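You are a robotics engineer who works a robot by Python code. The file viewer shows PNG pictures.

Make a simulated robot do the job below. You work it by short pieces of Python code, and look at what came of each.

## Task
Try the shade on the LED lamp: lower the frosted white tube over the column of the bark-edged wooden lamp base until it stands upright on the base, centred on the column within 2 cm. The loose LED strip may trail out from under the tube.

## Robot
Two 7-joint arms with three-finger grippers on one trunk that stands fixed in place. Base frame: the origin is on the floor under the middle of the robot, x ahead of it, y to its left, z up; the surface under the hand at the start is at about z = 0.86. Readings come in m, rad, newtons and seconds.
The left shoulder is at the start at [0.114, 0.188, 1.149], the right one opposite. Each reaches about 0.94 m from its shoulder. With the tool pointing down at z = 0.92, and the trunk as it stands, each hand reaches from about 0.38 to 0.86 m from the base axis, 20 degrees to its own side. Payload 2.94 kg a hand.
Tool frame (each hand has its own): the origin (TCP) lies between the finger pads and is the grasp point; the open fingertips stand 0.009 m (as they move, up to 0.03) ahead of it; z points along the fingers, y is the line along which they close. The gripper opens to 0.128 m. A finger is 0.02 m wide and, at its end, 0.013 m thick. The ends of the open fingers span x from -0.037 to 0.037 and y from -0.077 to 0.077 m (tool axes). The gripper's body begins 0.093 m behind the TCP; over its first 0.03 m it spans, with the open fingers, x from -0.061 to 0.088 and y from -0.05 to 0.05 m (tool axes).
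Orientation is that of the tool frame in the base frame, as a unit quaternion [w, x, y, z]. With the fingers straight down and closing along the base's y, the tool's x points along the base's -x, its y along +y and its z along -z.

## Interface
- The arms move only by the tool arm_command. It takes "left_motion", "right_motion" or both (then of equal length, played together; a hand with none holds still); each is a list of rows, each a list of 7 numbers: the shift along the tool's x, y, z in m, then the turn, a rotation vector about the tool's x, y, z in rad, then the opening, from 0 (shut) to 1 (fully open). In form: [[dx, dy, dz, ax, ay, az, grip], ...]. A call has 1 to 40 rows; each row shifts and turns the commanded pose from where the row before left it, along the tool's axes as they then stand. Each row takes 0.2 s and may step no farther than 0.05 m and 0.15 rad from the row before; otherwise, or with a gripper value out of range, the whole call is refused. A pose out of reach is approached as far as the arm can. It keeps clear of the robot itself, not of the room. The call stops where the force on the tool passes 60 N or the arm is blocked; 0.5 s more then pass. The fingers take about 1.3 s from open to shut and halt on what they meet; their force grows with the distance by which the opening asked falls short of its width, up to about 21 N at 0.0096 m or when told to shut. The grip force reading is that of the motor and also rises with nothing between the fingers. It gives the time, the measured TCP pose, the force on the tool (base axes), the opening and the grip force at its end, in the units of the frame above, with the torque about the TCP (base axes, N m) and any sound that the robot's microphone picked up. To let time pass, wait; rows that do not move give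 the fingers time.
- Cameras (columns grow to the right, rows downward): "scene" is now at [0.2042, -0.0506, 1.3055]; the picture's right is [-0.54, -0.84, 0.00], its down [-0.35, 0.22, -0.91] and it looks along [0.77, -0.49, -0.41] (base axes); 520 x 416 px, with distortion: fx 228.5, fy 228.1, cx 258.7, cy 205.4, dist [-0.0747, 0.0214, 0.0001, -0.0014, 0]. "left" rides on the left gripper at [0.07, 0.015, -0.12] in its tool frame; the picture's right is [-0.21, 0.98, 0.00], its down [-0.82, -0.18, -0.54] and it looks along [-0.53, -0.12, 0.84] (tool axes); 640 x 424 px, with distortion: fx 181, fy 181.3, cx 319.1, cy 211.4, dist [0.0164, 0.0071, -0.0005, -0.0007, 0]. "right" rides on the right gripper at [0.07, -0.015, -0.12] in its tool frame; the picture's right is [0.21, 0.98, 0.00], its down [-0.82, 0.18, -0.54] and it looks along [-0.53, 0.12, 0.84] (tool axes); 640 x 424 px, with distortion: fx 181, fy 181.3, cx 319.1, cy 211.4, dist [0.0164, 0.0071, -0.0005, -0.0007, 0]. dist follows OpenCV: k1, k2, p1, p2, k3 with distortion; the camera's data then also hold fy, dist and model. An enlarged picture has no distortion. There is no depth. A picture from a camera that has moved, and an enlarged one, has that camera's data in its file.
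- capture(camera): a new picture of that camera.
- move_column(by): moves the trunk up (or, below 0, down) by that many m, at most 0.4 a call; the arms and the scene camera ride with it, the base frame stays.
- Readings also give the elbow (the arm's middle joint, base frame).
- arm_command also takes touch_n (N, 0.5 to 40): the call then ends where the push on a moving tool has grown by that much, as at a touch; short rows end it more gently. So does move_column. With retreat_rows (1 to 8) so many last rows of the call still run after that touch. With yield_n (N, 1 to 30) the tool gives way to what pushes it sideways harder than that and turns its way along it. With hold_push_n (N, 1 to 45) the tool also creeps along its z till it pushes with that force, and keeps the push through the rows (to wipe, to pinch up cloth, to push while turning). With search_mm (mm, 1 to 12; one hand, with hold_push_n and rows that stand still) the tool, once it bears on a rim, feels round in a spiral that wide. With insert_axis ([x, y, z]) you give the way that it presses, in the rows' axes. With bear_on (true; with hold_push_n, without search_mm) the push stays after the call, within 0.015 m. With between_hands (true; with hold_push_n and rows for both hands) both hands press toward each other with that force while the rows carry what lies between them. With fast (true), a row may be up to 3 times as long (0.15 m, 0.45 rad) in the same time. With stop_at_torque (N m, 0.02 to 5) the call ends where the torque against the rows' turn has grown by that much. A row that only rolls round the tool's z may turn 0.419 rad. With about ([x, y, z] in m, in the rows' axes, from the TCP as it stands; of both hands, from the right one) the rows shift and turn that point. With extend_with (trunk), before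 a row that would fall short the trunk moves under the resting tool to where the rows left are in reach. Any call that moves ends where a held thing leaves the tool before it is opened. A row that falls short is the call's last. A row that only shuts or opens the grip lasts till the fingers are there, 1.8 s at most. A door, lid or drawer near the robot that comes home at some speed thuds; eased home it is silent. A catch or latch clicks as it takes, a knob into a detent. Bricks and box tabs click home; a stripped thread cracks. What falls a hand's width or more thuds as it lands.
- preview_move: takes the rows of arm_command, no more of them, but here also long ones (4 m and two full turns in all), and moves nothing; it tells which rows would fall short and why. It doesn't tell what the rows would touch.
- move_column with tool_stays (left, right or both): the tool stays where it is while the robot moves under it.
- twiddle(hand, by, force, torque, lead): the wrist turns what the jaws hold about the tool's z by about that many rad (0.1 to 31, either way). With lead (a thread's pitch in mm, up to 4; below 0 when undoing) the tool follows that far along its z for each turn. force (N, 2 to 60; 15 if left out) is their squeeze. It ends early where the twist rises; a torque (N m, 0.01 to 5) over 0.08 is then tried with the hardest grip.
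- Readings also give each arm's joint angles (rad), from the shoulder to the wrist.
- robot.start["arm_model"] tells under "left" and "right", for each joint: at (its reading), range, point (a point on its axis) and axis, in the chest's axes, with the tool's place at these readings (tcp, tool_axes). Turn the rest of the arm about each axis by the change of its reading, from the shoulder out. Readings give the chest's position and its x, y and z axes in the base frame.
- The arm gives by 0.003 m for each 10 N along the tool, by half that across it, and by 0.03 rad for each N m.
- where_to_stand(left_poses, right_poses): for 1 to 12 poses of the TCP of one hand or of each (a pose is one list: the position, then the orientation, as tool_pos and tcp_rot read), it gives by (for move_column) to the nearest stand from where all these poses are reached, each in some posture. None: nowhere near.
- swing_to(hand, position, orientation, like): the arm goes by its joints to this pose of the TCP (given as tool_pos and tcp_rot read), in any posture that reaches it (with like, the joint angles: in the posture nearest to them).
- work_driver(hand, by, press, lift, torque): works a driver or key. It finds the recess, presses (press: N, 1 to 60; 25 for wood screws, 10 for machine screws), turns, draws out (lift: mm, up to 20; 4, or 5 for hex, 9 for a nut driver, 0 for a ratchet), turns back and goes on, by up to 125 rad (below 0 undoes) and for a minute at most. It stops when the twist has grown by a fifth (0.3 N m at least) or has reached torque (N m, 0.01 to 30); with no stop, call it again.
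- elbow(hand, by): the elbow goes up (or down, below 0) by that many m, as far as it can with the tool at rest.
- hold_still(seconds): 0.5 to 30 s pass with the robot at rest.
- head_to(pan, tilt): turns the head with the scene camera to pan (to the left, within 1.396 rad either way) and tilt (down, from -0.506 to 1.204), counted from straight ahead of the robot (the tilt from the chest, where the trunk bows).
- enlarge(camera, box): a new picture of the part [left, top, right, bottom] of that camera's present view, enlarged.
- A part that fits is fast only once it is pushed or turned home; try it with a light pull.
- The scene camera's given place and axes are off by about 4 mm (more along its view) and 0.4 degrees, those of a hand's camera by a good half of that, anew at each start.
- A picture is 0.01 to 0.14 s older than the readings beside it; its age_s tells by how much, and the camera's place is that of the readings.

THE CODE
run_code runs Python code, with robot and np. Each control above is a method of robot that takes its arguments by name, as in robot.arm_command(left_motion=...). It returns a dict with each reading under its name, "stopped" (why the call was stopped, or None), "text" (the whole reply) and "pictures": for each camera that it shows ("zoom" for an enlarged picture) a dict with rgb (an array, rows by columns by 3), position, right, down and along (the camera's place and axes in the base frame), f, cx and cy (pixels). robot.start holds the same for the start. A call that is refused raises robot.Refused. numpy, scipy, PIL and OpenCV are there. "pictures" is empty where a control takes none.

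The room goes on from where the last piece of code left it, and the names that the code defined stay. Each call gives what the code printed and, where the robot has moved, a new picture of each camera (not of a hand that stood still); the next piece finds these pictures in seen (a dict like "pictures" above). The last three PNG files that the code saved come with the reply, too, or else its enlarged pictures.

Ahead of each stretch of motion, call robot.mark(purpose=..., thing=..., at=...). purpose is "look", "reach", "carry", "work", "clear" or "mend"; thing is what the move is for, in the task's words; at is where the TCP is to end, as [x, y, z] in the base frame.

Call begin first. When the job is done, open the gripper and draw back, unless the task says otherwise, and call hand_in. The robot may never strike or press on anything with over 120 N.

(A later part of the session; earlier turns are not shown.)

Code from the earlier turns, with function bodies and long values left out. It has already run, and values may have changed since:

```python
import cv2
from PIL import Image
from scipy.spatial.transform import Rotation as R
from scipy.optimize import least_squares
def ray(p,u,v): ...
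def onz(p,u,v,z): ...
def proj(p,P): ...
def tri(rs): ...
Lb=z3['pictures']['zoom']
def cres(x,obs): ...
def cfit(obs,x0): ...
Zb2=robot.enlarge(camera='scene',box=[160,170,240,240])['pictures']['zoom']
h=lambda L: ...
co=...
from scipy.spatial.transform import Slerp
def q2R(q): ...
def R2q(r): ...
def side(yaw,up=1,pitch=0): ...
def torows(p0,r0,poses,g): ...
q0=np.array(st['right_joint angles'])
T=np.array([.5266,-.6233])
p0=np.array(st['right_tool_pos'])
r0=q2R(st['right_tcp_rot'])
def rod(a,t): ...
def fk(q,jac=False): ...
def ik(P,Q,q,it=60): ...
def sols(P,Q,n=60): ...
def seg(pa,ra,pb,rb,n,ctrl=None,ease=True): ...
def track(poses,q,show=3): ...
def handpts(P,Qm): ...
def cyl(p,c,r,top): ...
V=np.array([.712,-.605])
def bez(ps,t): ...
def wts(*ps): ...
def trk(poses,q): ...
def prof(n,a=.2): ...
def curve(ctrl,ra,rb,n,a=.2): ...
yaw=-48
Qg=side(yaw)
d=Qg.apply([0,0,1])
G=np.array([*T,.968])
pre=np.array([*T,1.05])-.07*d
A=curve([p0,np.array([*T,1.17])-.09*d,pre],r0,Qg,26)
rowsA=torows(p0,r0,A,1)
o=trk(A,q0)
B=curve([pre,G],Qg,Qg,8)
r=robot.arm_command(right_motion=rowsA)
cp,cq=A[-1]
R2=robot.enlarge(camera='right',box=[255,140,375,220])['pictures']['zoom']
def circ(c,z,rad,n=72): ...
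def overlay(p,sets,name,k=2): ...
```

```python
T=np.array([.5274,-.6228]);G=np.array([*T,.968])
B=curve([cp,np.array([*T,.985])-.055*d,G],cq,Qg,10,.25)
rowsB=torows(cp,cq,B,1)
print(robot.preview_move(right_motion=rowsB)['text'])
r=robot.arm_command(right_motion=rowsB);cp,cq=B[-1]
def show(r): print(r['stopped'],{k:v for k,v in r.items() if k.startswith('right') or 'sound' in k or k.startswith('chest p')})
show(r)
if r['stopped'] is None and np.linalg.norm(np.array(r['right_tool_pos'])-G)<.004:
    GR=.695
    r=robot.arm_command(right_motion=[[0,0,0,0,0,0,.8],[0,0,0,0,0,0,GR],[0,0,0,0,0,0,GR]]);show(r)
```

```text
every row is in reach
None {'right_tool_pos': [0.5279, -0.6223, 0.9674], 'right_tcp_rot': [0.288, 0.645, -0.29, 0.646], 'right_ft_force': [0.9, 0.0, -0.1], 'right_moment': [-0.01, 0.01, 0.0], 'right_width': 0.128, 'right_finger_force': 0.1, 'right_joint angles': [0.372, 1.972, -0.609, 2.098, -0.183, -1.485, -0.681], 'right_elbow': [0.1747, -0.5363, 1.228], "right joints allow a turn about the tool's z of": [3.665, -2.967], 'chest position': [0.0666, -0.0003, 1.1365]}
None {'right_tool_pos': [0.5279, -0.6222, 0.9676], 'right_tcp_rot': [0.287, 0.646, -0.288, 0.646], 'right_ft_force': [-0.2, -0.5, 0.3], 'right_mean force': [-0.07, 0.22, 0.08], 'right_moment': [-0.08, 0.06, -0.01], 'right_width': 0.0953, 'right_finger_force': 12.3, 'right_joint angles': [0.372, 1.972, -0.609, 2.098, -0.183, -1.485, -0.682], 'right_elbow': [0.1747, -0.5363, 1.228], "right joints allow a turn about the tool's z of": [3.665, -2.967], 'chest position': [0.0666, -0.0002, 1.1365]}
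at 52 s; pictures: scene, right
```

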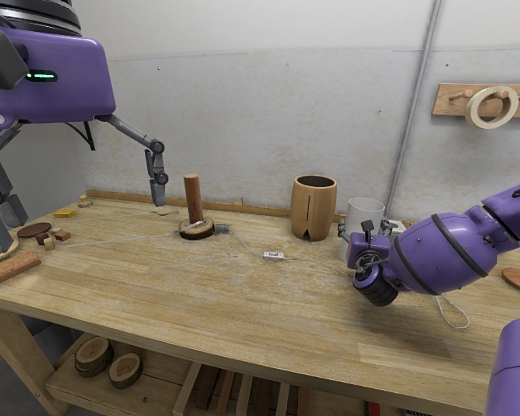

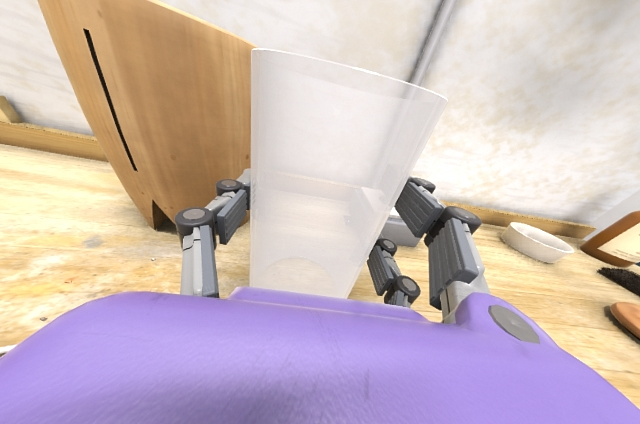

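```python
sh=np.array([.106,-.195,1.125])
for az in (-70,-45,-20,0):
    a=np.radians(az);u=np.array([np.cos(a),np.sin(a),0])
    W=sh+.613*u+[0,0,.11]
    res=[]
    for pitch in (-60,-30,0,15,30,60):
        Q=side(az,1,pitch);res.append((pitch,wts((W+.238*Q.apply([0,0,1]),Q))))
    print(az,res)
W=sh+.613*np.array([1,-.1,0])+[0,0,.11]
for yw in (-60,-40,-20,20,40,60):
    Q=side(yw);print(yw,wts((W+.238*Q.apply([0,0,1]),Q)))
Q=side(0,-1);print('down',wts((W+.238*Q.apply([0,0,1]),Q)))
```

```text
-70 [(-60, 'by: 0.0'), (-30, 'by: 0.0'), (0, 'by: 0.0'), (15, 'by: 0.0'), (30, 'by: 0.0'), (60, 'by: 0.0')]
-45 [(-60, 'by: 0.0'), (-30, 'by: 0.0'), (0, 'by: 0.0'), (15, 'by: 0.0'), (30, 'by: 0.0'), (60, 'by: 0.0')]
-20 [(-60, 'by: 0.0'), (-30, 'by: 0.0'), (0, 'by: 0.0'), (15, 'by: 0.0'), (30, 'by: 0.0'), (60, 'by: 0.0')]
0 [(-60, 'by: 0.1'), (-30, 'by: 0.1'), (0, 'by: 0.1'), (15, 'by: 0.1'), (30, 'by: 0.1'), (60, 'by: 0.1')]
-60 by: 0.1
-40 by: 0.1
-20 by: 0.1
20 by: 0.1
40 by: 0.1
60 by: 0.1
down by: 0.1
at 57 s; pictures: scene
```

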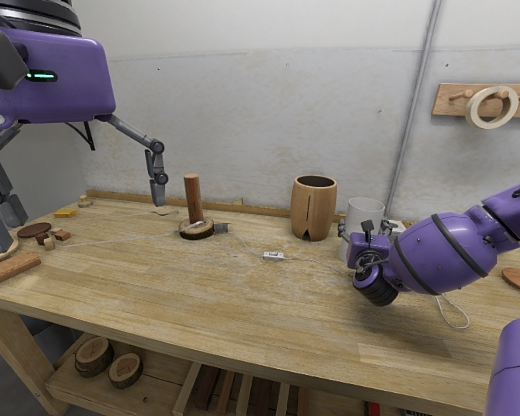

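```python
robot.mark(purpose='look',thing='column of the wooden lamp base',at=[float(x) for x in G])
r=robot.head_to(pan=-.14,tilt=.40);print(r['text'])
for ye in (5,20):
    x=.95
    rest=[(bez([G+[0,0,.03],[.55,-.42,1.0],[.8,-.33,1.02],[x,-.26,1.0]],t),side(yaw+(ye-yaw)*t)) for t in np.linspace(0,1,15)]+[(np.array([x,-.26,z]),side(ye)) for z in np.linspace(1.04,1.32,15)]
    print(ye,robot.preview_move(right_motion=torows(cp,cq,rest,GR))['text'])
Zb3=robot.enlarge(camera='scene',box=[280,170,380,255])['pictures']['zoom']
```

```text
clock: 57.9
left_tool_pos: [0.4879, -0.0182, 1.1969]
left_tcp_rot: [-0.001, 0.0, 1.0, 0.0]
left_ft_force: [-0.5, 0.6, -0.1]
left_moment: [0.0, -0.01, 0.01]
left_width: 0.1282
left_finger_force: 0.1
left_joint angles: [2.386, 0.859, -0.958, 1.684, -1.15, 2.011, -1.625]
left_elbow: [0.4447, 0.2785, 1.2815]
right_tool_pos: [0.5279, -0.6222, 0.9676]
right_tcp_rot: [0.288, 0.646, -0.288, 0.646]
right_ft_force: [0.1, -0.4, -0.1]
right_moment: [-0.06, 0.04, 0.04]
right_width: 0.0953
right_finger_force: 12.6
right_joint angles: [0.372, 1.972, -0.609, 2.098, -0.183, -1.485, -0.682]
right_elbow: [0.1747, -0.5363, 1.228]
trunk travel left (down, up): [-0.343, 0.204]
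chest position: [0.0666, -0.0002, 1.1365]
chest axes: [[0.8446, 0.0, -0.5353], [0.0, 1.0, 0.0], [0.5353, 0.0, 0.8446]]
head pan, tilt: [-0.14, 0.4]
5 right hand would fall short: row 18, 25, 26, 27, 28, 29, 30 (row 18: the arm would meet the robot's body; short by 0.01 m and 0.0 rad; the last pose is in reach with the trunk moved by 0.1 m; with extend_with the robot looks for a place from which the rows are in reach)
20 right hand would fall short: row 23, 26, 27, 28, 29, 30 (row 23: the arm would meet the robot's body; short by 0.019 m and 0.0 rad; the last pose is in reach with the trunk moved by 0.1 m; with extend_with the robot looks for a place from which the rows are in reach)
at 58 s; pictures: scene, 140_zoom.png
```

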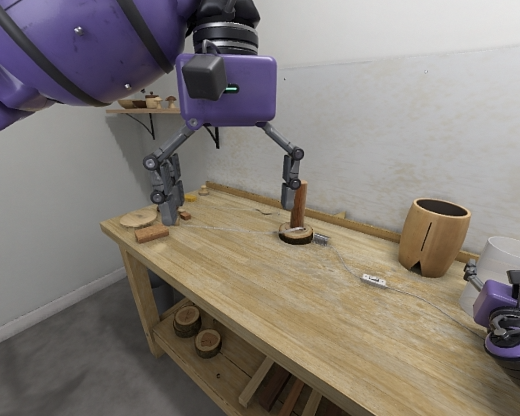

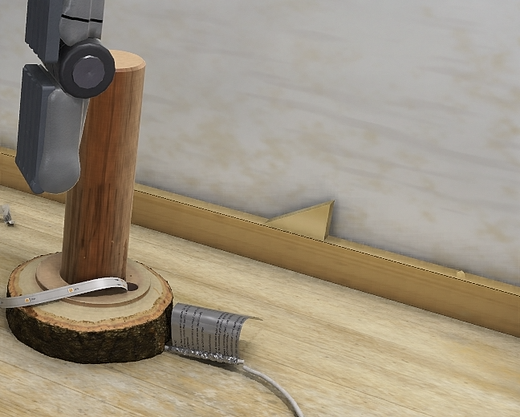

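```python
qn=np.array(r['right_joint angles'])
for by in (.1,.14,.18):
  for ye in (-10,0,10):
   for x in (.95,.97):
    rest=[(bez([G,[.56,-.42,1.0],[.72,-.33,1.22-by],[x,-.26,1.22-by]],t),side(yaw+(ye-yaw)*t)) for t in np.linspace(0.05,1,20)]+[(np.array([x,-.26,z-by]),side(ye)) for z in np.linspace(1.2,1.0,8)]
    o=trk(rest,qn)
    print(by,ye,x,robot.preview_move(right_motion=torows(cp,cq,rest,GR))['text'][:130],o[19][0].round(2),o[-1][0].round(2),(o[-1][2][3]+[0,0,by]).round(2))
```

```text
0.1 -10 0.95 every row is in reach [ 1.63  0.94 -0.72  1.26 -0.1  -0.77 -1.9 ] [ 1.39  0.71 -0.66  0.98 -0.74 -0.58 -1.41] [ 0.4  -0.33  1.05]
0.1 -10 0.97 right hand would fall short: row 20 (row 20: the arm would meet the robot's body; short by 0.019 m and 0.017 rad; another posture  [ 1.68  0.9  -0.73  1.14 -0.11 -0.71 -1.9 ] [ 1.45  0.65 -0.65  0.83 -0.82 -0.52 -1.34] [ 0.41 -0.3   1.06]
0.1 0 0.95 every row is in reach [ 1.61  1.02 -0.73  1.26  0.04 -0.54 -1.95] [ 1.29  0.65 -0.35  0.98 -0.79 -0.25 -1.62] [ 0.38 -0.32  1.02]
0.1 0 0.97 right hand would fall short: row 20 (row 20: the arm would meet the robot's body; short by 0.025 m and 0.035 rad; another posture  [ 1.66  0.98 -0.75  1.15  0.04 -0.49 -1.97] [ 1.35  0.56 -0.21  0.83 -0.93 -0.14 -1.64] [ 0.4  -0.29  1.02]
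0.1 10 0.95 right hand would fall short: row 20 (row 20: the arm would meet the robot's body; short by 0.019 m and 0.035 rad; another posture  [ 1.65  1.11 -0.85  1.21  0.21 -0.29 -2.  ] [ 1.3   0.68 -0.31  0.91 -0.33  0.02 -2.07] [ 0.38 -0.33  1.03]
0.1 10 0.97 right hand would fall short: row 20 (row 20: the arm would meet the robot's body; short by 0.036 m and 0.052 rad; another posture  [ 1.71  1.06 -0.9   1.09  0.24 -0.23 -2.02] [ 1.38  0.64 -0.31  0.75 -0.26  0.1  -2.17] [ 0.4  -0.31  1.04]
0.14 -10 0.95 every row is in reach [ 1.58  0.92 -0.74  1.24 -0.19 -0.75 -1.8 ] [ 1.39  0.66 -0.7   0.86 -0.91 -0.56 -1.23] [ 0.4  -0.31  1.08]
0.14 -10 0.97 every row is in reach [ 1.63  0.88 -0.75  1.13 -0.2  -0.69 -1.8 ] [ 1.46  0.6  -0.7   0.69 -1.03 -0.5  -1.1 ] [ 0.42 -0.28  1.09]
0.14 0 0.95 every row is in reach [ 1.56  1.   -0.75  1.25 -0.09 -0.52 -1.84] [ 1.27  0.52 -0.17  0.86 -1.29 -0.14 -1.32] [ 0.38 -0.29  1.04]
0.14 0 0.97 every row is in reach [ 1.61  0.95 -0.76  1.13 -0.09 -0.46 -1.85] [ 1.4   0.28  0.51  0.69 -1.39  0.17 -1.89] [ 0.4  -0.21  1.05]
0.14 10 0.95 every row is in reach [ 1.59  1.07 -0.83  1.19  0.02 -0.26 -1.85] [ 1.29  0.56 -0.14  0.78 -0.55  0.14 -2.06] [ 0.38 -0.3   1.05]
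0.14 10 0.97 right hand would fall short: row 20 (row 20: the arm would meet the robot's body; short by 0.014 m and 0.017 rad; another posture  [ 1.64  1.03 -0.86  1.07  0.03 -0.2  -1.86] [ 1.39  0.53 -0.1   0.58 -0.47  0.24 -2.2 ] [ 0.41 -0.28  1.07]
0.18 -10 0.95 every row is in reach [ 1.54  0.9  -0.76  1.22 -0.28 -0.72 -1.71] [ 1.41  0.6  -0.76  0.69 -1.09 -0.55 -0.99] [ 0.4  -0.29  1.11]
0.18 -10 0.97 every row is in reach [ 1.59  0.86 -0.77  1.1  -0.3  -0.66 -1.7 ] [ 1.52  0.52 -0.81  0.43 -1.27 -0.5  -0.74] [ 0.43 -0.25  1.13]
0.18 0 0.95 every row is in reach [ 1.52  0.97 -0.76  1.22 -0.22 -0.49 -1.72] [ 1.32  0.56 -0.4   0.69 -1.78 -0.26 -0.63] [ 0.39 -0.29  1.09]
0.18 0 0.97 every row is in reach [ 1.56  0.92 -0.76  1.1  -0.24 -0.43 -1.72] [ 1.46  0.54 -0.59  0.44 -1.97 -0.34 -0.27] [ 0.42 -0.26  1.13]
0.18 10 0.95 every row is in reach [ 1.52  1.03 -0.79  1.16 -0.18 -0.23 -1.7 ] [ 1.33  0.45  0.13  0.59 -0.73  0.31 -2.16] [ 0.39 -0.27  1.09]
0.18 10 0.97 right hand would fall short: row 28 (row 28: the arm is stretched; short by 0.009 m and 0.0 rad; the last pose is in reach with th [ 1.57  0.98 -0.8   1.04 -0.18 -0.17 -1.71] [ 1.54  0.46  0.23  0.17 -0.6   0.49 -2.44] [ 0.44 -0.25  1.15]
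at 63 s; pictures: scene
```

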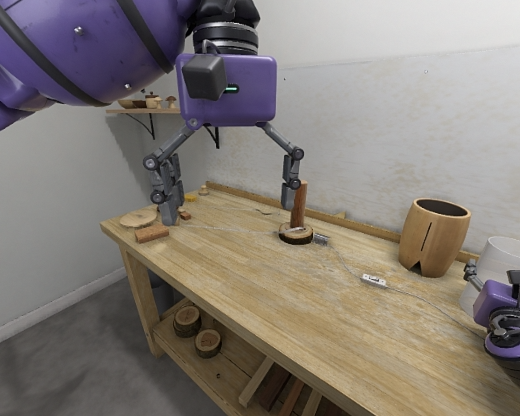

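```python
Rg=seen['right'] if 'right' in seen else None
robot.mark(purpose='carry',thing='frosted white tube',at=[.95,-.26,1.005])
r=robot.move_column(by=.14);print(r['text'])
Zb4=robot.enlarge(camera='scene',box=[260,205,350,285])['pictures']['zoom']
```

```text
clock: 65.1
left_tool_pos: [0.489, -0.0193, 1.3338]
left_tcp_rot: [-0.003, 0.001, 1.0, 0.001]
left_ft_force: [0.3, -0.2, -0.9]
left_moment: [-0.01, 0.07, -0.02]
left_width: 0.1282
left_finger_force: 0.0
left_joint angles: [2.138, 0.785, -0.948, 1.576, -1.222, 2.009, -1.74]
left_elbow: [0.4106, 0.272, 1.4193]
right_tool_pos: [0.5272, -0.6222, 1.1043]
right_tcp_rot: [0.288, 0.646, -0.29, 0.644]
right_ft_force: [-0.2, 0.1, -1.8]
right_moment: [0.0, -0.01, 0.01]
right_width: 0.0953
right_finger_force: 12.6
right_joint angles: [0.274, 1.698, -0.504, 1.997, -0.262, -1.401, -0.983]
right_elbow: [0.1143, -0.5588, 1.2941]
trunk travel left (down, up): [-0.483, 0.064]
chest position: [0.03, -0.0, 1.2807]
chest axes: [[0.9405, 0.0001, -0.3398], [0.0, 1.0, 0.0002], [0.3398, -0.0002, 0.9405]]
head pan, tilt: [-0.14, 0.4]
at 65 s; pictures: scene, right, left, 162_zoom.png
```

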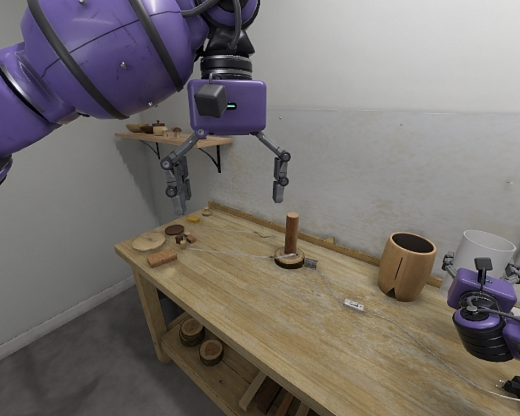

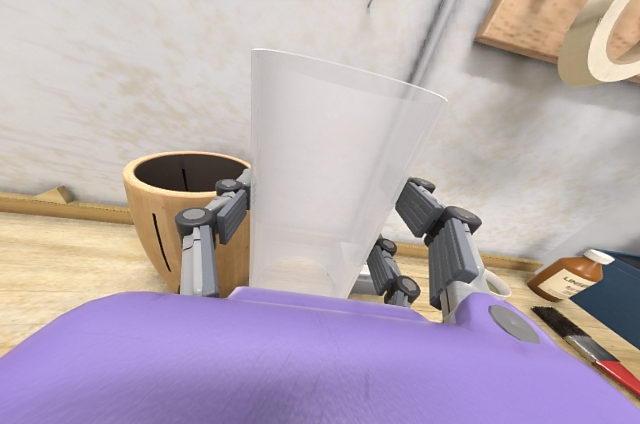

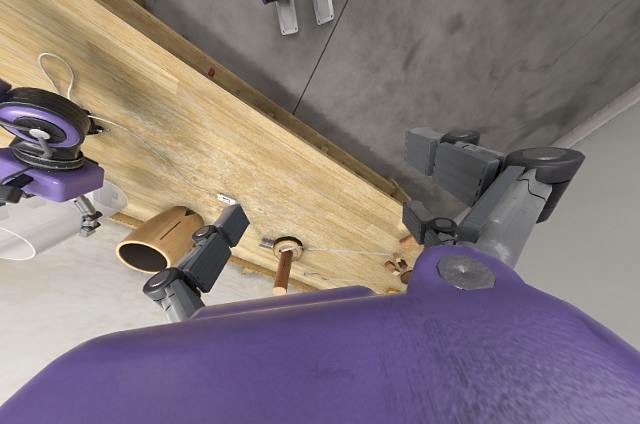

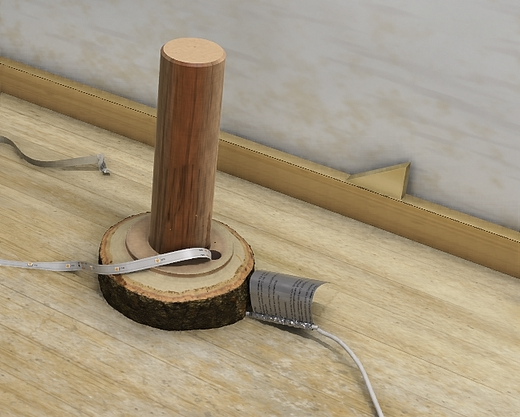

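```python
CP=np.array(r['chest position']);CA=np.array(r['chest axes']).T
qn=np.array(r['right_joint angles']);print(fk(qn)[0],fk(qn)[2][1])
cp=np.array(r['right_tool_pos']);cq=Qg
Lb4=robot.enlarge(camera='left',box=[240,228,345,298])['pictures']['zoom']
print(tri([ray(Zb2,208.7,33.7),ray(Zb4,193.5,50.5)]))
for ye in (-12,-5,2):
   for x in (.95,.97):
    rest=[(bez([cp,[.56,-.42,1.12],[.72,-.33,1.22],[x,-.26,1.22]],t),side(yaw+(ye-yaw)*t)) for t in np.linspace(0.05,1,20)]+[(np.array([x,-.26,z]),side(ye)) for z in np.linspace(1.2,1.0,11)]
    o=trk(rest,qn)
    print(ye,x,robot.preview_move(right_motion=torows(cp,cq,rest,GR))['text'][:190],o[19][0].round(2),o[-1][0].round(2),(o[-1][2][3]).round(2))
```

```text
[ 0.5276 -0.6219  1.106 ] [ 0.0546 -0.1983  1.2726]
(array([ 0.9279, -0.2531,  1.0868]), [np.float64(3.1237741980383844e-05), np.float64(3.1237741980581996e-05)])
-12 0.95 every row is in reach [ 1.47  0.76 -0.79  0.99 -0.26 -0.67 -1.73] [ 1.42  0.4  -0.91  0.26 -1.22 -0.48 -0.69] [ 0.41 -0.22  1.13]
-12 0.97 right hand would fall short: row 29, 30, 31 (row 29: the arm is stretched; short by 0.007 m and 0.0 rad; the last pose is in reach with the trunk moved by -0.15 m; with extend_with the robot [ 1.52  0.7  -0.8   0.84 -0.29 -0.59 -1.71] [ 1.5   0.36 -0.68  0.06 -1.68 -0.43 -0.46] [ 0.4  -0.24  1.13]
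-5 0.95 every row is in reach [ 1.45  0.81 -0.8   1.01 -0.2  -0.51 -1.76] [ 1.35  0.46 -0.73  0.37 -1.58 -0.37 -0.53] [ 0.4  -0.25  1.12]
-5 0.97 right hand would fall short: row 30, 31 (row 30: the arm is stretched; short by 0.019 m and 0.0 rad; the last pose is in reach with the trunk moved by -0.1 m; with extend_with the robot look [ 1.5   0.75 -0.8   0.86 -0.23 -0.44 -1.75] [ 1.37  0.48 -0.68  0.39 -1.61 -0.33 -0.55] [ 0.42 -0.21  1.15]
2 0.95 every row is in reach [ 1.45  0.86 -0.82  1.   -0.13 -0.35 -1.78] [ 1.36  0.28  0.74  0.3  -1.05  0.34 -2.48] [ 0.4  -0.22  1.12]
2 0.97 right hand would fall short: row 29, 30, 31 (row 29: the arm is stretched; short by 0.004 m and 0.0 rad; the last pose is in reach with the trunk moved by -0.15 m; with extend_with the robot [ 1.5   0.79 -0.83  0.85 -0.15 -0.27 -1.78] [ 1.51  0.35  1.25  0.04 -1.26  0.43 -2.8 ] [ 0.41 -0.2   1.13]
at 69 s; pictures: scene, right, 164_zoom.png
```

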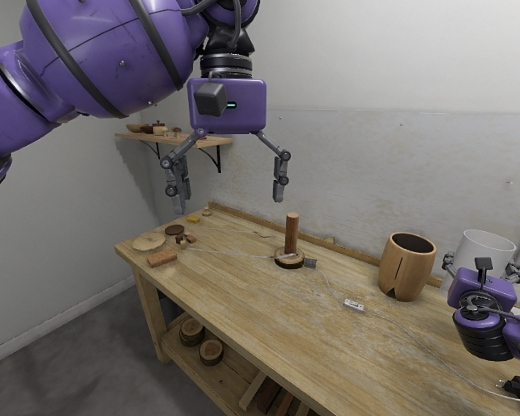

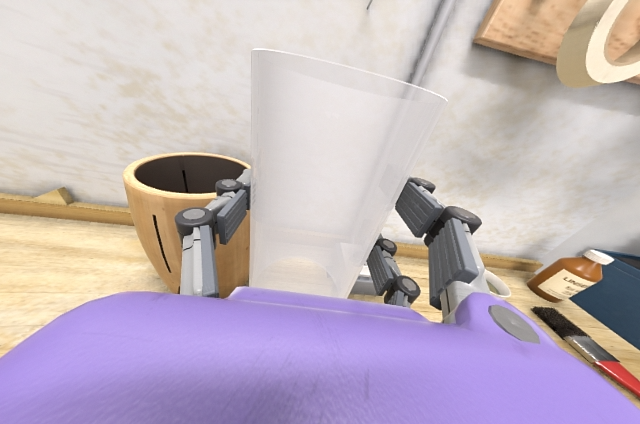

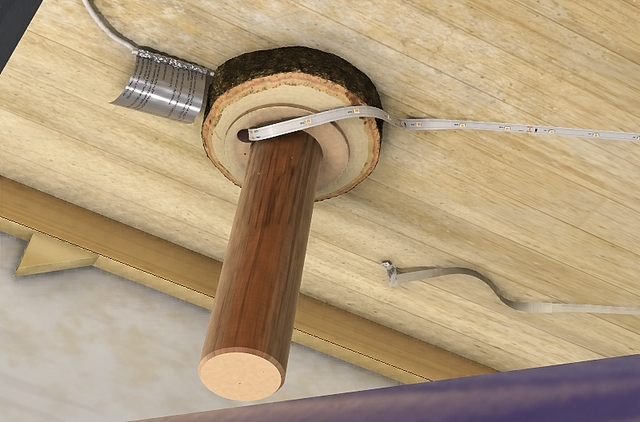

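```python
print(tri([ray(Zb2,208.7,33.7),ray(Zb4,193.5,50.5),ray(Lb4,240,376)]))
print('hole',tri([ray(Zb2,291,309),ray(Zb4,215,254),ray(Lb,245,232),ray(Lb4,244,135)]))
print('hole L',tri([ray(Lb,245,232),ray(Lb4,244,135)]),'S',tri([ray(Zb2,291,309),ray(Zb4,215,254)]))
print('led',tri([ray(Zb2,215,328),ray(Zb4,158,260),ray(Lb,320,221),ray(Lb4,309,120)]))
print('led2',tri([ray(Zb2,160.5,352),ray(Zb4,116,268),ray(Lb,378,206),ray(Lb4,357,111)]))
C=np.array([.936,-.256]);ye=6
H=np.array([*C,1.225]);Qe=side(ye)
K=curve([cp,[.56,-.44,1.12],[.68,-.32,1.235],H],cq,Qe,24,.25)
rowsK=torows(cp,cq,K,GR)
for P,Q in K[::2]+[K[-1]]:
    b=circ(P[:2],P[2]-.108,.049);print(P.round(3),round(cyl(b,V,.085,1.07),3),round(cyl(b,C,.025,1.087),3),round(cyl(handpts(P,Q.as_matrix()),V,.085,1.07),3))
print(np.linalg.norm(np.array(rowsK)[:,:3],axis=1).max())
D=[(np.array([*C,z]),Qe) for z in np.linspace(1.2,1.0,11)]
print(robot.preview_move(right_motion=torows(cp,cq,K+D,GR))['text'])
o=trk(K+D,qn);print(o[23][0],o[-1][0])
```

```text
(array([ 0.9255, -0.252 ,  1.0875]), [np.float64(0.0003277922239343757), np.float64(0.0005702702719775471), np.float64(0.0008295981591551919)])
hole (array([ 0.9044, -0.2741,  0.9167]), [np.float64(0.0009253873654555392), np.float64(0.0014570820639227548), np.float64(0.0030984253347781194), np.float64(0.0008286671603350334)])
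hole L (array([ 0.9222, -0.284 ,  0.8981]), [np.float64(0.00017310899440291371), np.float64(0.0001731089944031264)]) S (array([ 0.9096, -0.276 ,  0.9147]), [np.float64(0.00017161626203102712), np.float64(0.00017161626203112364)])
led (array([ 0.8956, -0.2253,  0.9227]), [np.float64(0.0010514684491034726), np.float64(0.0008995019872577504), np.float64(0.002118285859081417), np.float64(0.000745783373938049)])
led2 (array([ 0.9026, -0.1947,  0.9132]), [np.float64(0.0009314381622256961), np.float64(0.0013005405638961559), np.float64(0.0026601489637049095), np.float64(0.0010622944639411334)])
[ 0.528 -0.62   1.105] 0.051 0.473 0.038
[ 0.532 -0.6    1.107] 0.046 0.457 0.042
[ 0.542 -0.561  1.113] 0.041 0.424 0.059
[ 0.563 -0.51   1.127] 0.043 0.378 0.09
[ 0.591 -0.461  1.145] 0.055 0.327 0.089
[ 0.627 -0.416  1.164] 0.074 0.274 0.091
[ 0.671 -0.375  1.184] 0.1 0.217 0.109
[ 0.724 -0.339  1.202] 0.135 0.154 0.14
[ 0.785 -0.307  1.216] 0.177 0.088 0.179
[ 0.853 -0.28   1.224] 0.224 0.032 0.211
[ 0.905 -0.264  1.226] 0.262 0.031 0.218
[ 0.932 -0.257  1.225] 0.282 0.036 0.223
[ 0.936 -0.256  1.225] 0.285 0.038 0.224
0.037384983311846705
every row is in reach
[ 1.4287  0.9183 -0.8365  1.0769 -0.0611 -0.3015 -1.8089] [ 1.2133  0.3449  0.2176  0.5334 -0.8155  0.2434 -2.1957]
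at 72 s; pictures: scene
```

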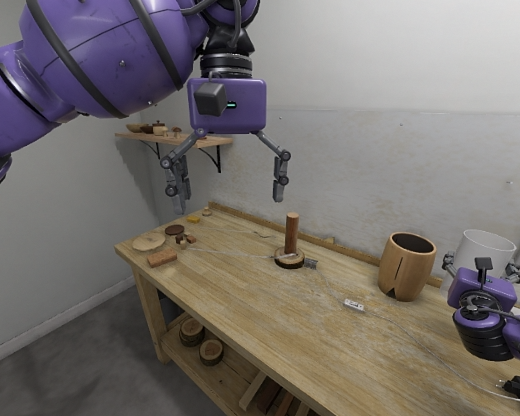

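```python
Rn=seen['right'];pn=np.array(r['right_tool_pos']);qnR=q2R(r['right_tcp_rot'])
def camat(P,Q):
    Dq=Q*qnR.inv();c=dict(Rn);c['position']=P+Dq.apply(Rn['position']-pn)
    for k in ('right','down','along'): c[k]=Dq.apply(Rn[k])
    return c
for i,(P,Q) in enumerate(K):
    print(i,P.round(3),proj(camat(P,Q),np.array([[*C,1.085],[*C,.9]])).round().tolist())
```

```text
0 [ 0.528 -0.62   1.105] [[-10893.0, -1631.0], [-678.0, 320.0]]
1 [ 0.529 -0.612  1.105] [[-6216.0, -931.0], [-525.0, 298.0]]
2 [ 0.532 -0.6    1.107] [[-2841.0, -394.0], [-351.0, 273.0]]
3 [ 0.536 -0.583  1.109] [[-1194.0, -113.0], [-202.0, 253.0]]
4 [ 0.542 -0.561  1.113] [[-496.0, 15.0], [-89.0, 238.0]]
5 [ 0.551 -0.536  1.119] [[-190.0, 73.0], [-4.0, 229.0]]
6 [ 0.563 -0.51   1.127] [[-44.0, 102.0], [56.0, 225.0]]
7 [ 0.576 -0.485  1.136] [[38.0, 120.0], [100.0, 224.0]]
8 [ 0.591 -0.461  1.145] [[92.0, 133.0], [133.0, 225.0]]
9 [ 0.608 -0.437  1.154] [[131.0, 144.0], [159.0, 228.0]]
10 [ 0.627 -0.416  1.164] [[162.0, 154.0], [182.0, 232.0]]
11 [ 0.648 -0.395  1.174] [[187.0, 164.0], [200.0, 237.0]]
12 [ 0.671 -0.375  1.184] [[208.0, 174.0], [216.0, 244.0]]
13 [ 0.696 -0.356  1.193] [[226.0, 184.0], [230.0, 251.0]]
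14 [ 0.724 -0.339  1.202] [[241.0, 195.0], [242.0, 261.0]]
15 [ 0.753 -0.322  1.209] [[255.0, 207.0], [252.0, 271.0]]
16 [ 0.785 -0.307  1.216] [[266.0, 220.0], [261.0, 284.0]]
17 [ 0.819 -0.293  1.221] [[276.0, 235.0], [268.0, 298.0]]
18 [ 0.853 -0.28   1.224] [[283.0, 252.0], [273.0, 315.0]]
19 [ 0.881 -0.271  1.225] [[288.0, 268.0], [276.0, 331.0]]
20 [ 0.905 -0.264  1.226] [[290.0, 283.0], [277.0, 345.0]]
21 [ 0.922 -0.26   1.225] [[292.0, 296.0], [277.0, 357.0]]
22 [ 0.932 -0.257  1.225] [[292.0, 305.0], [277.0, 365.0]]
23 [ 0.936 -0.256  1.225] [[292.0, 308.0], [277.0, 368.0]]
at 72 s; pictures: none, as the robot has not moved
```

```python
ctrl=[cp.copy(),[.56,-.44,1.12],[.68,-.32,1.235],H]
tm=prof(24,.25)[9]
K1=[(bez(ctrl,t*tm),side(yaw+(ye-yaw)*t*tm)) for t in prof(10,.3)]
rows=torows(cp,cq,K1,GR);print(np.linalg.norm(np.array(rows)[:,:3],axis=1).max())
robot.mark(purpose='carry',thing='frosted white tube',at=[.936,-.256,1.01])
r=robot.arm_command(right_motion=rows);show(r);cp,cq=K1[-1];print(cp)
Rb5=robot.enlarge(camera='right',box=[60,130,230,255])['pictures']['zoom']
Rb6=robot.enlarge(camera='right',box=[105,190,215,262])['pictures']['zoom']
overlay(Rb5,[],'a.png');overlay(Rb6,[],'b.png')
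```

```text
0.029993178635610955
None {'right_tool_pos': [0.6098, -0.4374, 1.1589], 'right_tcp_rot': [0.165, 0.689, -0.166, 0.686], 'right_ft_force': [0.1, 0.7, -2.3], 'right_moment': [0.01, -0.01, -0.02], 'right_width': 0.0953, 'right_finger_force': 12.4, 'right_joint angles': [0.574, 1.517, -0.518, 2.183, -0.291, -1.306, -1.347], 'right_elbow': [0.1555, -0.5469, 1.2394], "right joints allow a turn about the tool's z of": [6.283, -1.92], 'chest position': [0.0298, 0.0001, 1.2806]}
[ 0.6079 -0.4375  1.1545]
at 75 s; pictures: scene, right, a.png, b.png
```

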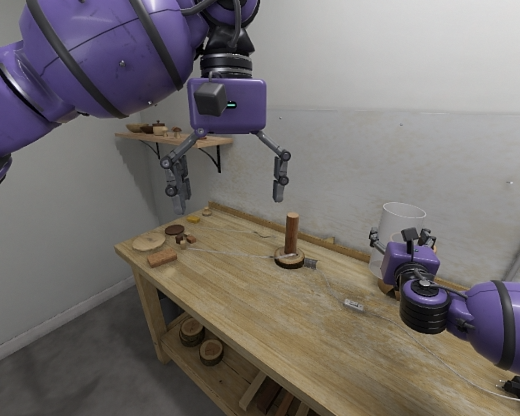

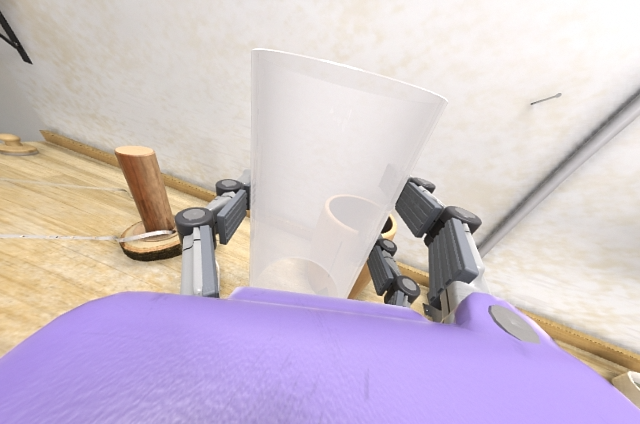

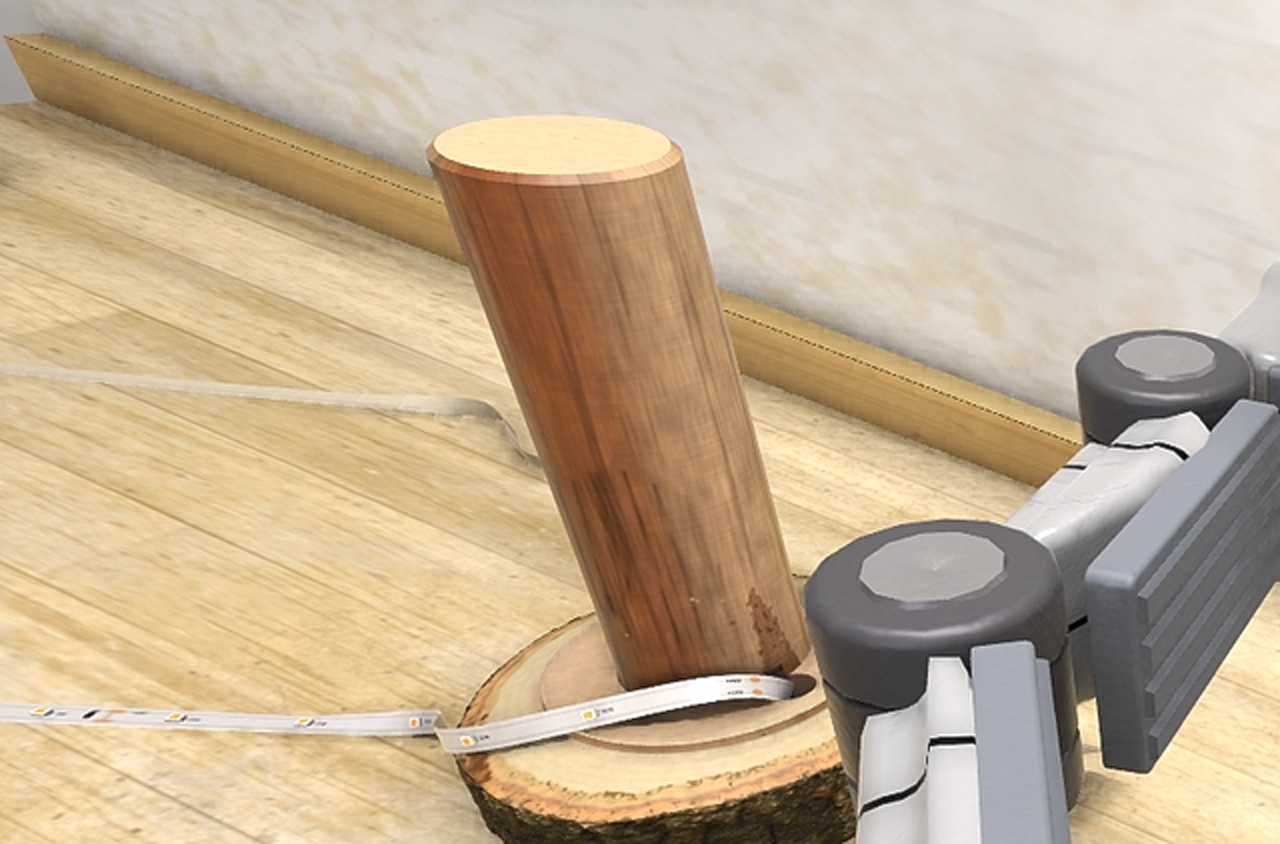

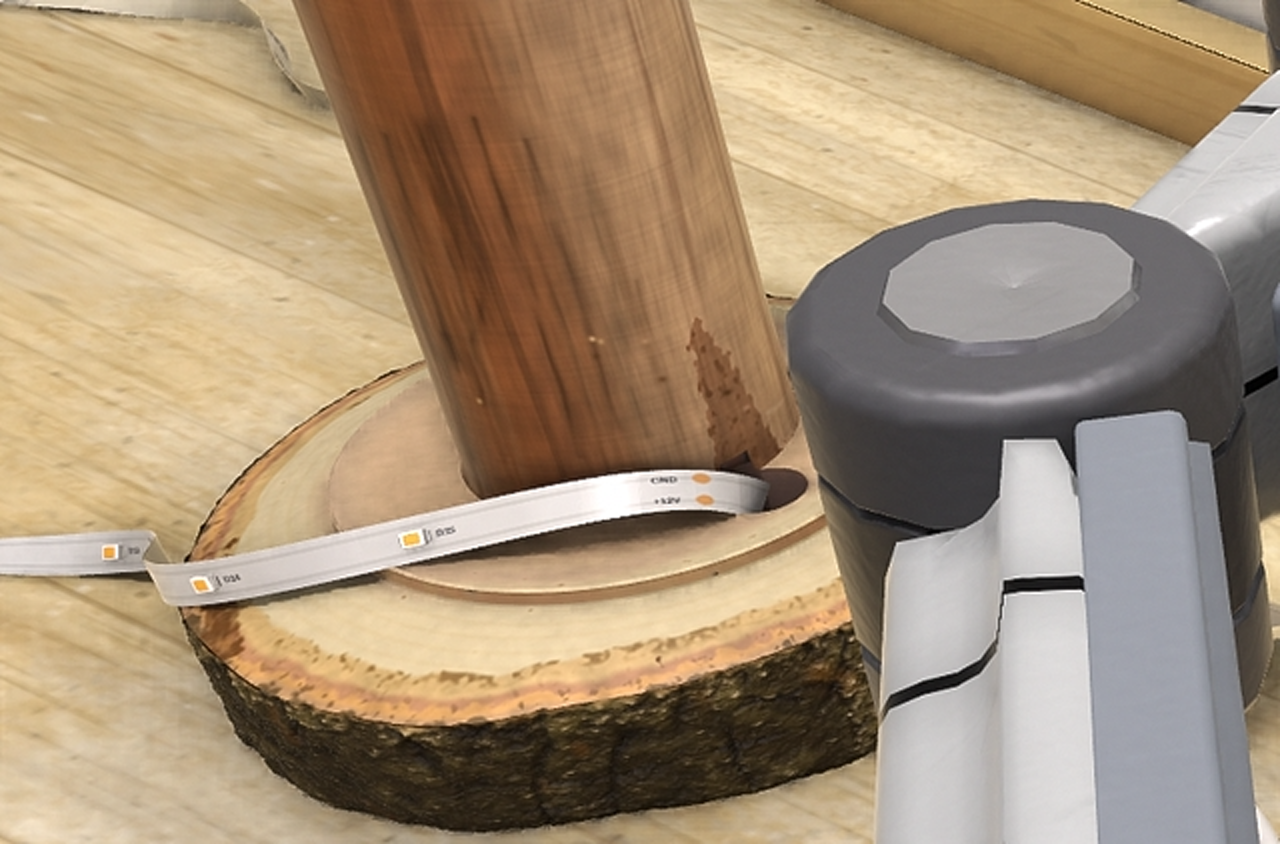

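```python
cp=cp+np.array([.0002,-.0006,.0037])
Zb5=robot.enlarge(camera='scene',box=[260,205,350,285])['pictures']['zoom']
print(Zb4['position'],Zb5['position'],Zb4['along'],Zb5['along'])
print('top',tri([ray(Zb2,208.7,33.7),ray(Zb4,193.5,50.5),ray(Lb4,240,376),ray(Rb5,276.3,71.8)]))
print('top LR',tri([ray(Lb4,240,376),ray(Rb5,276.3,71.8)]))
print('led',tri([ray(Zb2,215,328),ray(Zb4,158,260),ray(Lb,320,221),ray(Lb4,309,120),ray(Rb6,205.5,269.3)]))
print('led LR',tri([ray(Lb,320,221),ray(Lb4,309,120),ray(Rb6,205.5,269.3)]))
print('led2',tri([ray(Zb2,160.5,352),ray(Zb4,116,268),ray(Lb,378,206),ray(Lb4,357,111),ray(Rb6,100,292)]))
co6=(Rb6,h([(330,500),(345,450),(385,408),(425,380),(410,577),(470,590),(550,593),(640,583),(720,563),(780,539),(820,518)]))
bt6=(Rb6,h([(183,590),(200,525),(260,450),(340,395),(415,362),(215,658),(290,703),(400,726),(520,715),(640,693),(760,659),(845,622)]))
bb6=(Rb6,h([(250,750),(320,800),(420,828),(520,828),(640,812),(760,788),(860,755)]))
for z in (.895,.9,.905,.91,.915):
    s=least_squares(lambda x:cres(np.array([x[0],x[1],z,x[2]]),[co6]),[.93,-.25,.04]);print('collar',z,s.x,np.std(s.fun))
print(cfit(co+[co6],[.93,-.25,.9,.04]));print(cfit([co[2],co6],[.93,-.25,.9,.04]))
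for z in (1.075,1.08,1.085,1.09): print(z,onz(Rb5,276.3,71.8,z))
```

```text
[ 0.1633 -0.0133  1.461 ] [ 0.163  -0.0132  1.461 ] [ 0.9119 -0.128  -0.3899] [ 0.912  -0.1281 -0.3898]
top (array([ 0.9383, -0.257 ,  1.0801]), [np.float64(0.0034585516662313624), np.float64(0.0014939138779714806), np.float64(0.0019731930924139908), np.float64(0.003113709478282284)])
top LR (array([ 0.9389, -0.2579,  1.077 ]), [np.float64(0.00020598241371780563), np.float64(0.00020598241371778985)])
led (array([ 0.9085, -0.2306,  0.9117]), [np.float64(0.004128076842702362), np.float64(0.002415340177877238), np.float64(0.0018850240075044687), np.float64(0.0018203624151283074), np.float64(0.003414454470845011)])
led LR (array([ 0.9102, -0.2319,  0.9075]), [np.float64(0.0005830785011708955), np.float64(0.0005125055371840997), np.float64(0.0002597407057787882)])
led2 (array([ 0.9161, -0.1995,  0.9015]), [np.float64(0.004240118376166273), np.float64(0.003138203256787977), np.float64(0.002430469965104944), np.float64(0.001217784501892625), np.float64(0.003789180180852996)])
collar 0.895 [ 0.9487 -0.2565  0.0445] 6.0246296948220684e-05
collar 0.9 [ 0.9422 -0.2582  0.0438] 5.9348706111699075e-05
collar 0.905 [ 0.9357 -0.2599  0.0432] 5.8451115278394245e-05
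collar 0.91 [ 0.9291 -0.2616  0.0425] 5.7553524442179926e-05
collar 0.915 [ 0.9226 -0.2633  0.0418] 5.6655933602088215e-05
(array([ 0.9385, -0.2584,  0.9056,  0.0443]), np.float64(0.003716984171238463))
(array([ 0.9296, -0.2628,  0.9104,  0.0431]), np.float64(0.0006630820663685761))
1.075 [ 0.944  -0.2564  1.075 ]
1.08 [ 0.9301 -0.2601  1.08  ]
1.085 [ 0.9161 -0.2637  1.085 ]
1.09 [ 0.9022 -0.2673  1.09  ]
at 78 s; pictures: 178_zoom.png
```

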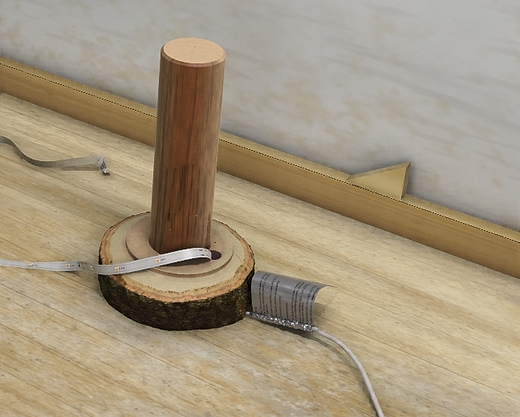

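```python
C=np.array([.940,-.258])
Rf=robot.enlarge(camera='right',box=[150,35,550,305])['pictures']['zoom']
pm=np.array(r['right_tool_pos']);qm=q2R(r['right_tcp_rot'])
def tubepts(pm,qm,x,rad,off=(0,0)):
    a=np.linspace(0,2*np.pi,72,endpoint=False)
    return pm+qm.apply(np.c_[np.full(72,x),off[0]+rad*np.cos(a),off[1]+rad*np.sin(a)])
overlay(Rf,[(tubepts(pm,qm,.0775,.0487),(255,0,0)),(tubepts(pm,qm,-.108,.0457),(0,0,255)),(tubepts(pm,qm,-.015,.0487),(0,160,0))],'a.png')
for ye in (-8,-3,2,7):
    Qe=side(ye);H=np.array([*C,1.21])
    K2=curve([cp,[.68,-.34,1.215],[.80,-.29,1.225],H],cq,Qe,16,.25)
    D=curve([H,np.array([*C,1.0])],Qe,Qe,16,.25)
    o=trk(K2+D,np.array(r['right_joint angles']));qs=np.array([a[0] for a in o])
    print(ye,robot.preview_move(right_motion=torows(cp,cq,K2+D,GR))['text'],np.abs(np.diff(qs[15:],axis=0)).max(0).round(2),qs[-1].round(2),o[-1][2][3].round(2))
```

```text
-8 every row is in reach [0.02 0.03 0.02 0.07 0.11 0.02 0.11] [ 1.3   0.5  -0.74  0.54 -1.22 -0.44 -0.88] [ 0.39 -0.27  1.11]
-3 every row is in reach [0.02 0.04 0.05 0.06 0.2  0.03 0.19] [ 1.26  0.49 -0.56  0.55 -1.57 -0.31 -0.7 ] [ 0.38 -0.27  1.1 ]
2 every row is in reach [0.03 0.11 0.28 0.07 0.18 0.12 0.2 ] [ 1.26  0.24  0.57  0.52 -1.15  0.26 -2.2 ] [ 0.38 -0.22  1.08]
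7 every row is in reach [0.03 0.06 0.12 0.07 0.07 0.07 0.09] [ 1.25  0.37  0.18  0.45 -0.69  0.29 -2.28] [ 0.38 -0.25  1.09]
at 82 s; pictures: scene, a.png
```

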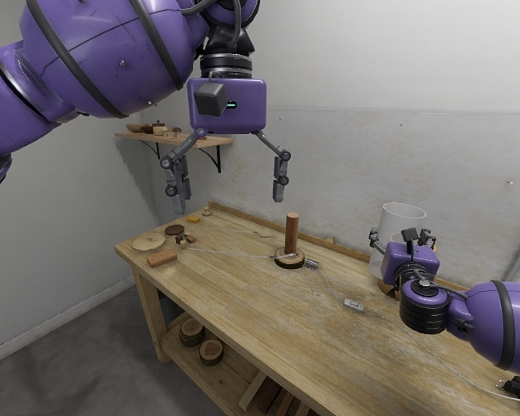

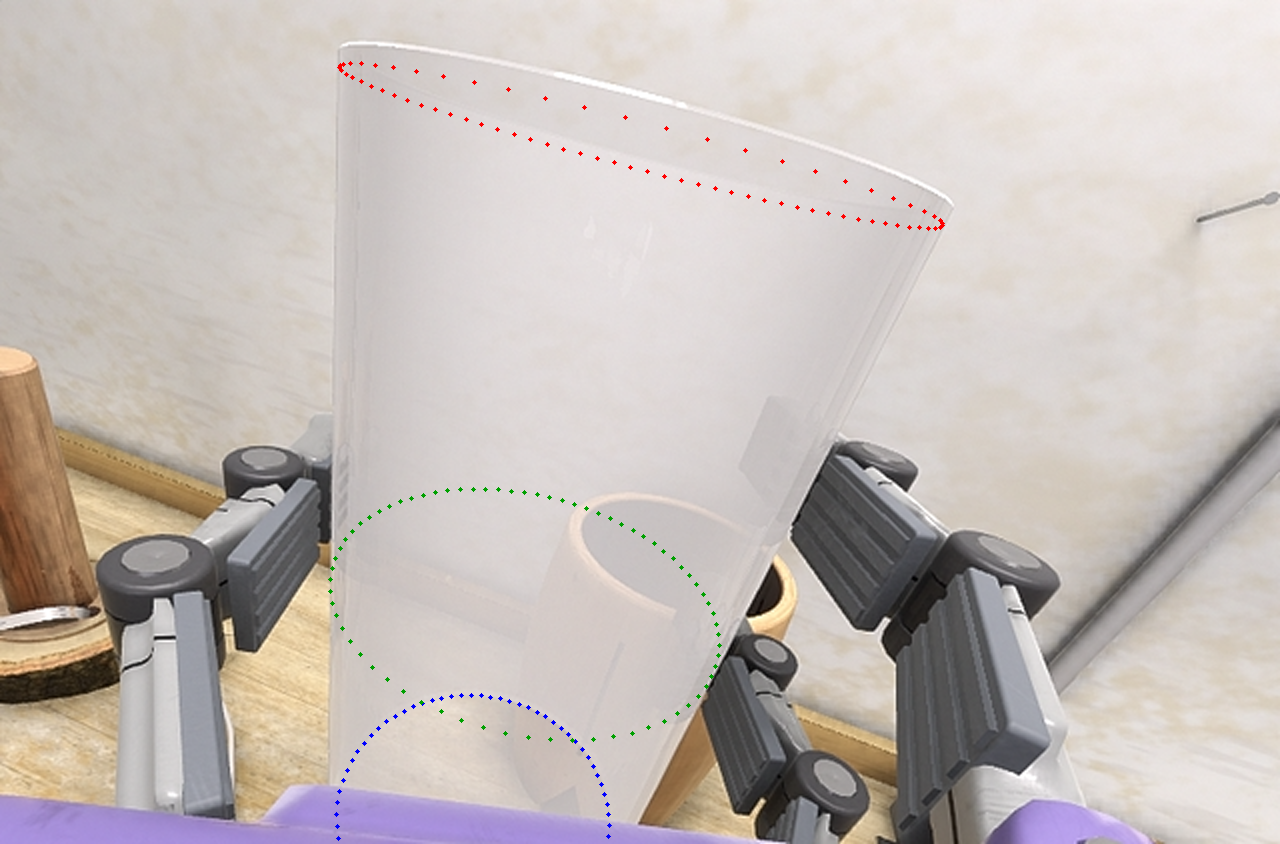

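```python
ye=7;Qe=side(ye);H=np.array([*C,1.21])
K2=curve([cp,[.68,-.34,1.215],[.80,-.29,1.225],H],cq,Qe,16,.25)
rows=torows(cp,cq,K2,GR);print(np.linalg.norm(np.array(rows)[:,:3],axis=1).max())
r=robot.arm_command(right_motion=rows);show(r);cp,cq=K2[-1]
pm=np.array(r['right_tool_pos']);qm=q2R(r['right_tcp_rot']);print(qm.apply([1,0,0]))
a=robot.enlarge(camera='scene',box=[235,155,385,275])['pictures']['zoom']
b=robot.enlarge(camera='left',box=[235,228,345,305])['pictures']['zoom']
c=robot.enlarge(camera='right',box=[235,230,365,310])['pictures']['zoom']
```

```text
0.03417955375608294
None {'right_tool_pos': [0.9408, -0.2566, 1.21], 'right_tcp_rot': [-0.042, 0.707, 0.039, 0.705], 'right_ft_force': [0.2, 0.9, -1.6], 'right_moment': [-0.05, 0.02, 0.02], 'right_width': 0.0953, 'right_finger_force': 12.5, 'right_joint angles': [1.417, 0.894, -0.826, 1.03, -0.101, -0.257, -1.785], 'right_elbow': [0.3796, -0.3762, 1.2008], "right joints allow a turn about the tool's z of": [5.411, -1.222], 'chest position': [0.0299, 0.0001, 1.2806]}
[ 0.0031 -0.0041  1.    ]
at 89 s; pictures: scene, right, 186_zoom.png, 187_zoom.png, 188_zoom.png
```

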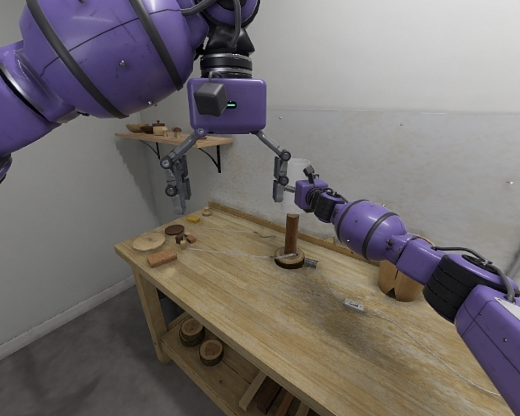

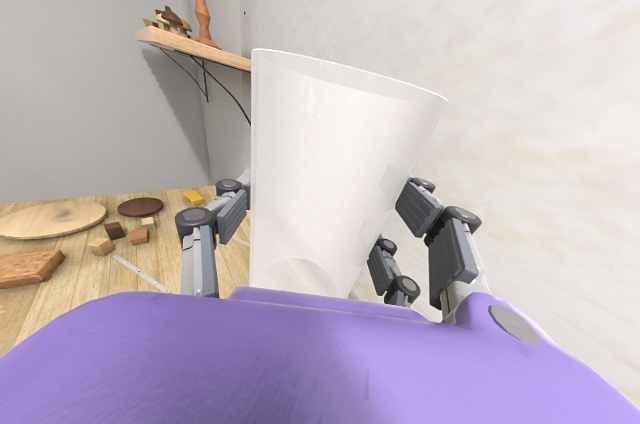

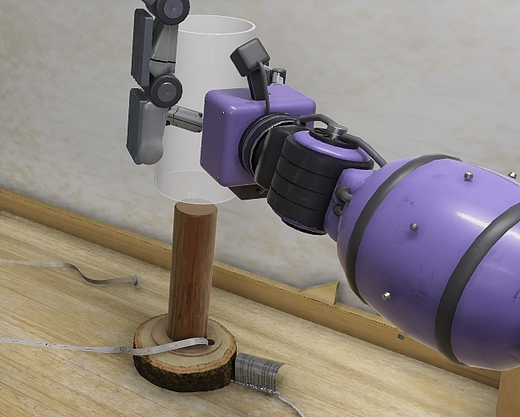

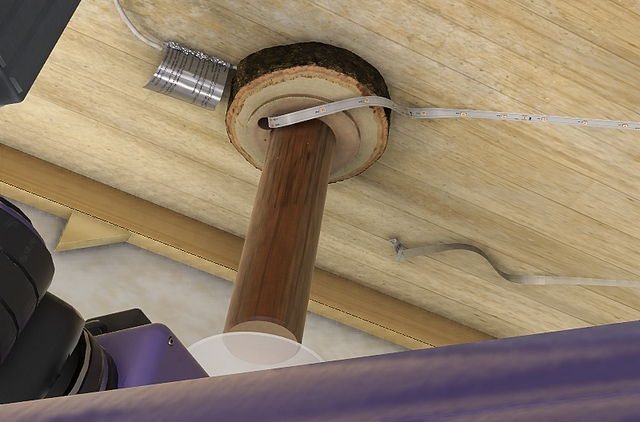

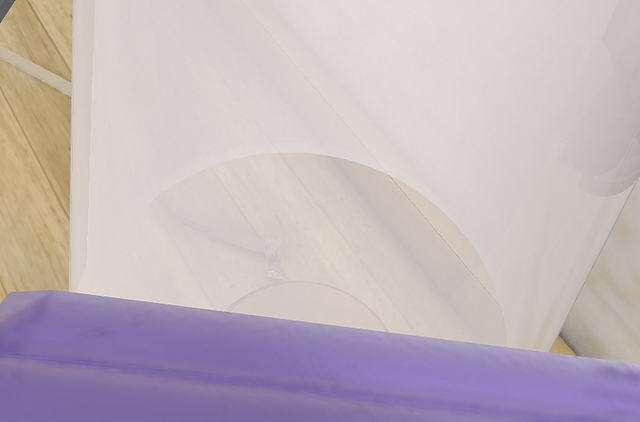

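```python
sets=[(tubepts(pm,qm,-.108,.0487),(0,0,255)),(circ(C,1.077,.0235),(255,0,0)),(circ(C,.901,.0437),(0,160,0))]
overlay(a,sets,'a.png');overlay(b,sets,'b.png');overlay(c,[(tubepts(pm,qm,-.108,.0457),(0,0,255)),sets[1]],'c.png')
```

```text
at 89 s; pictures: a.png, b.png, c.png
```

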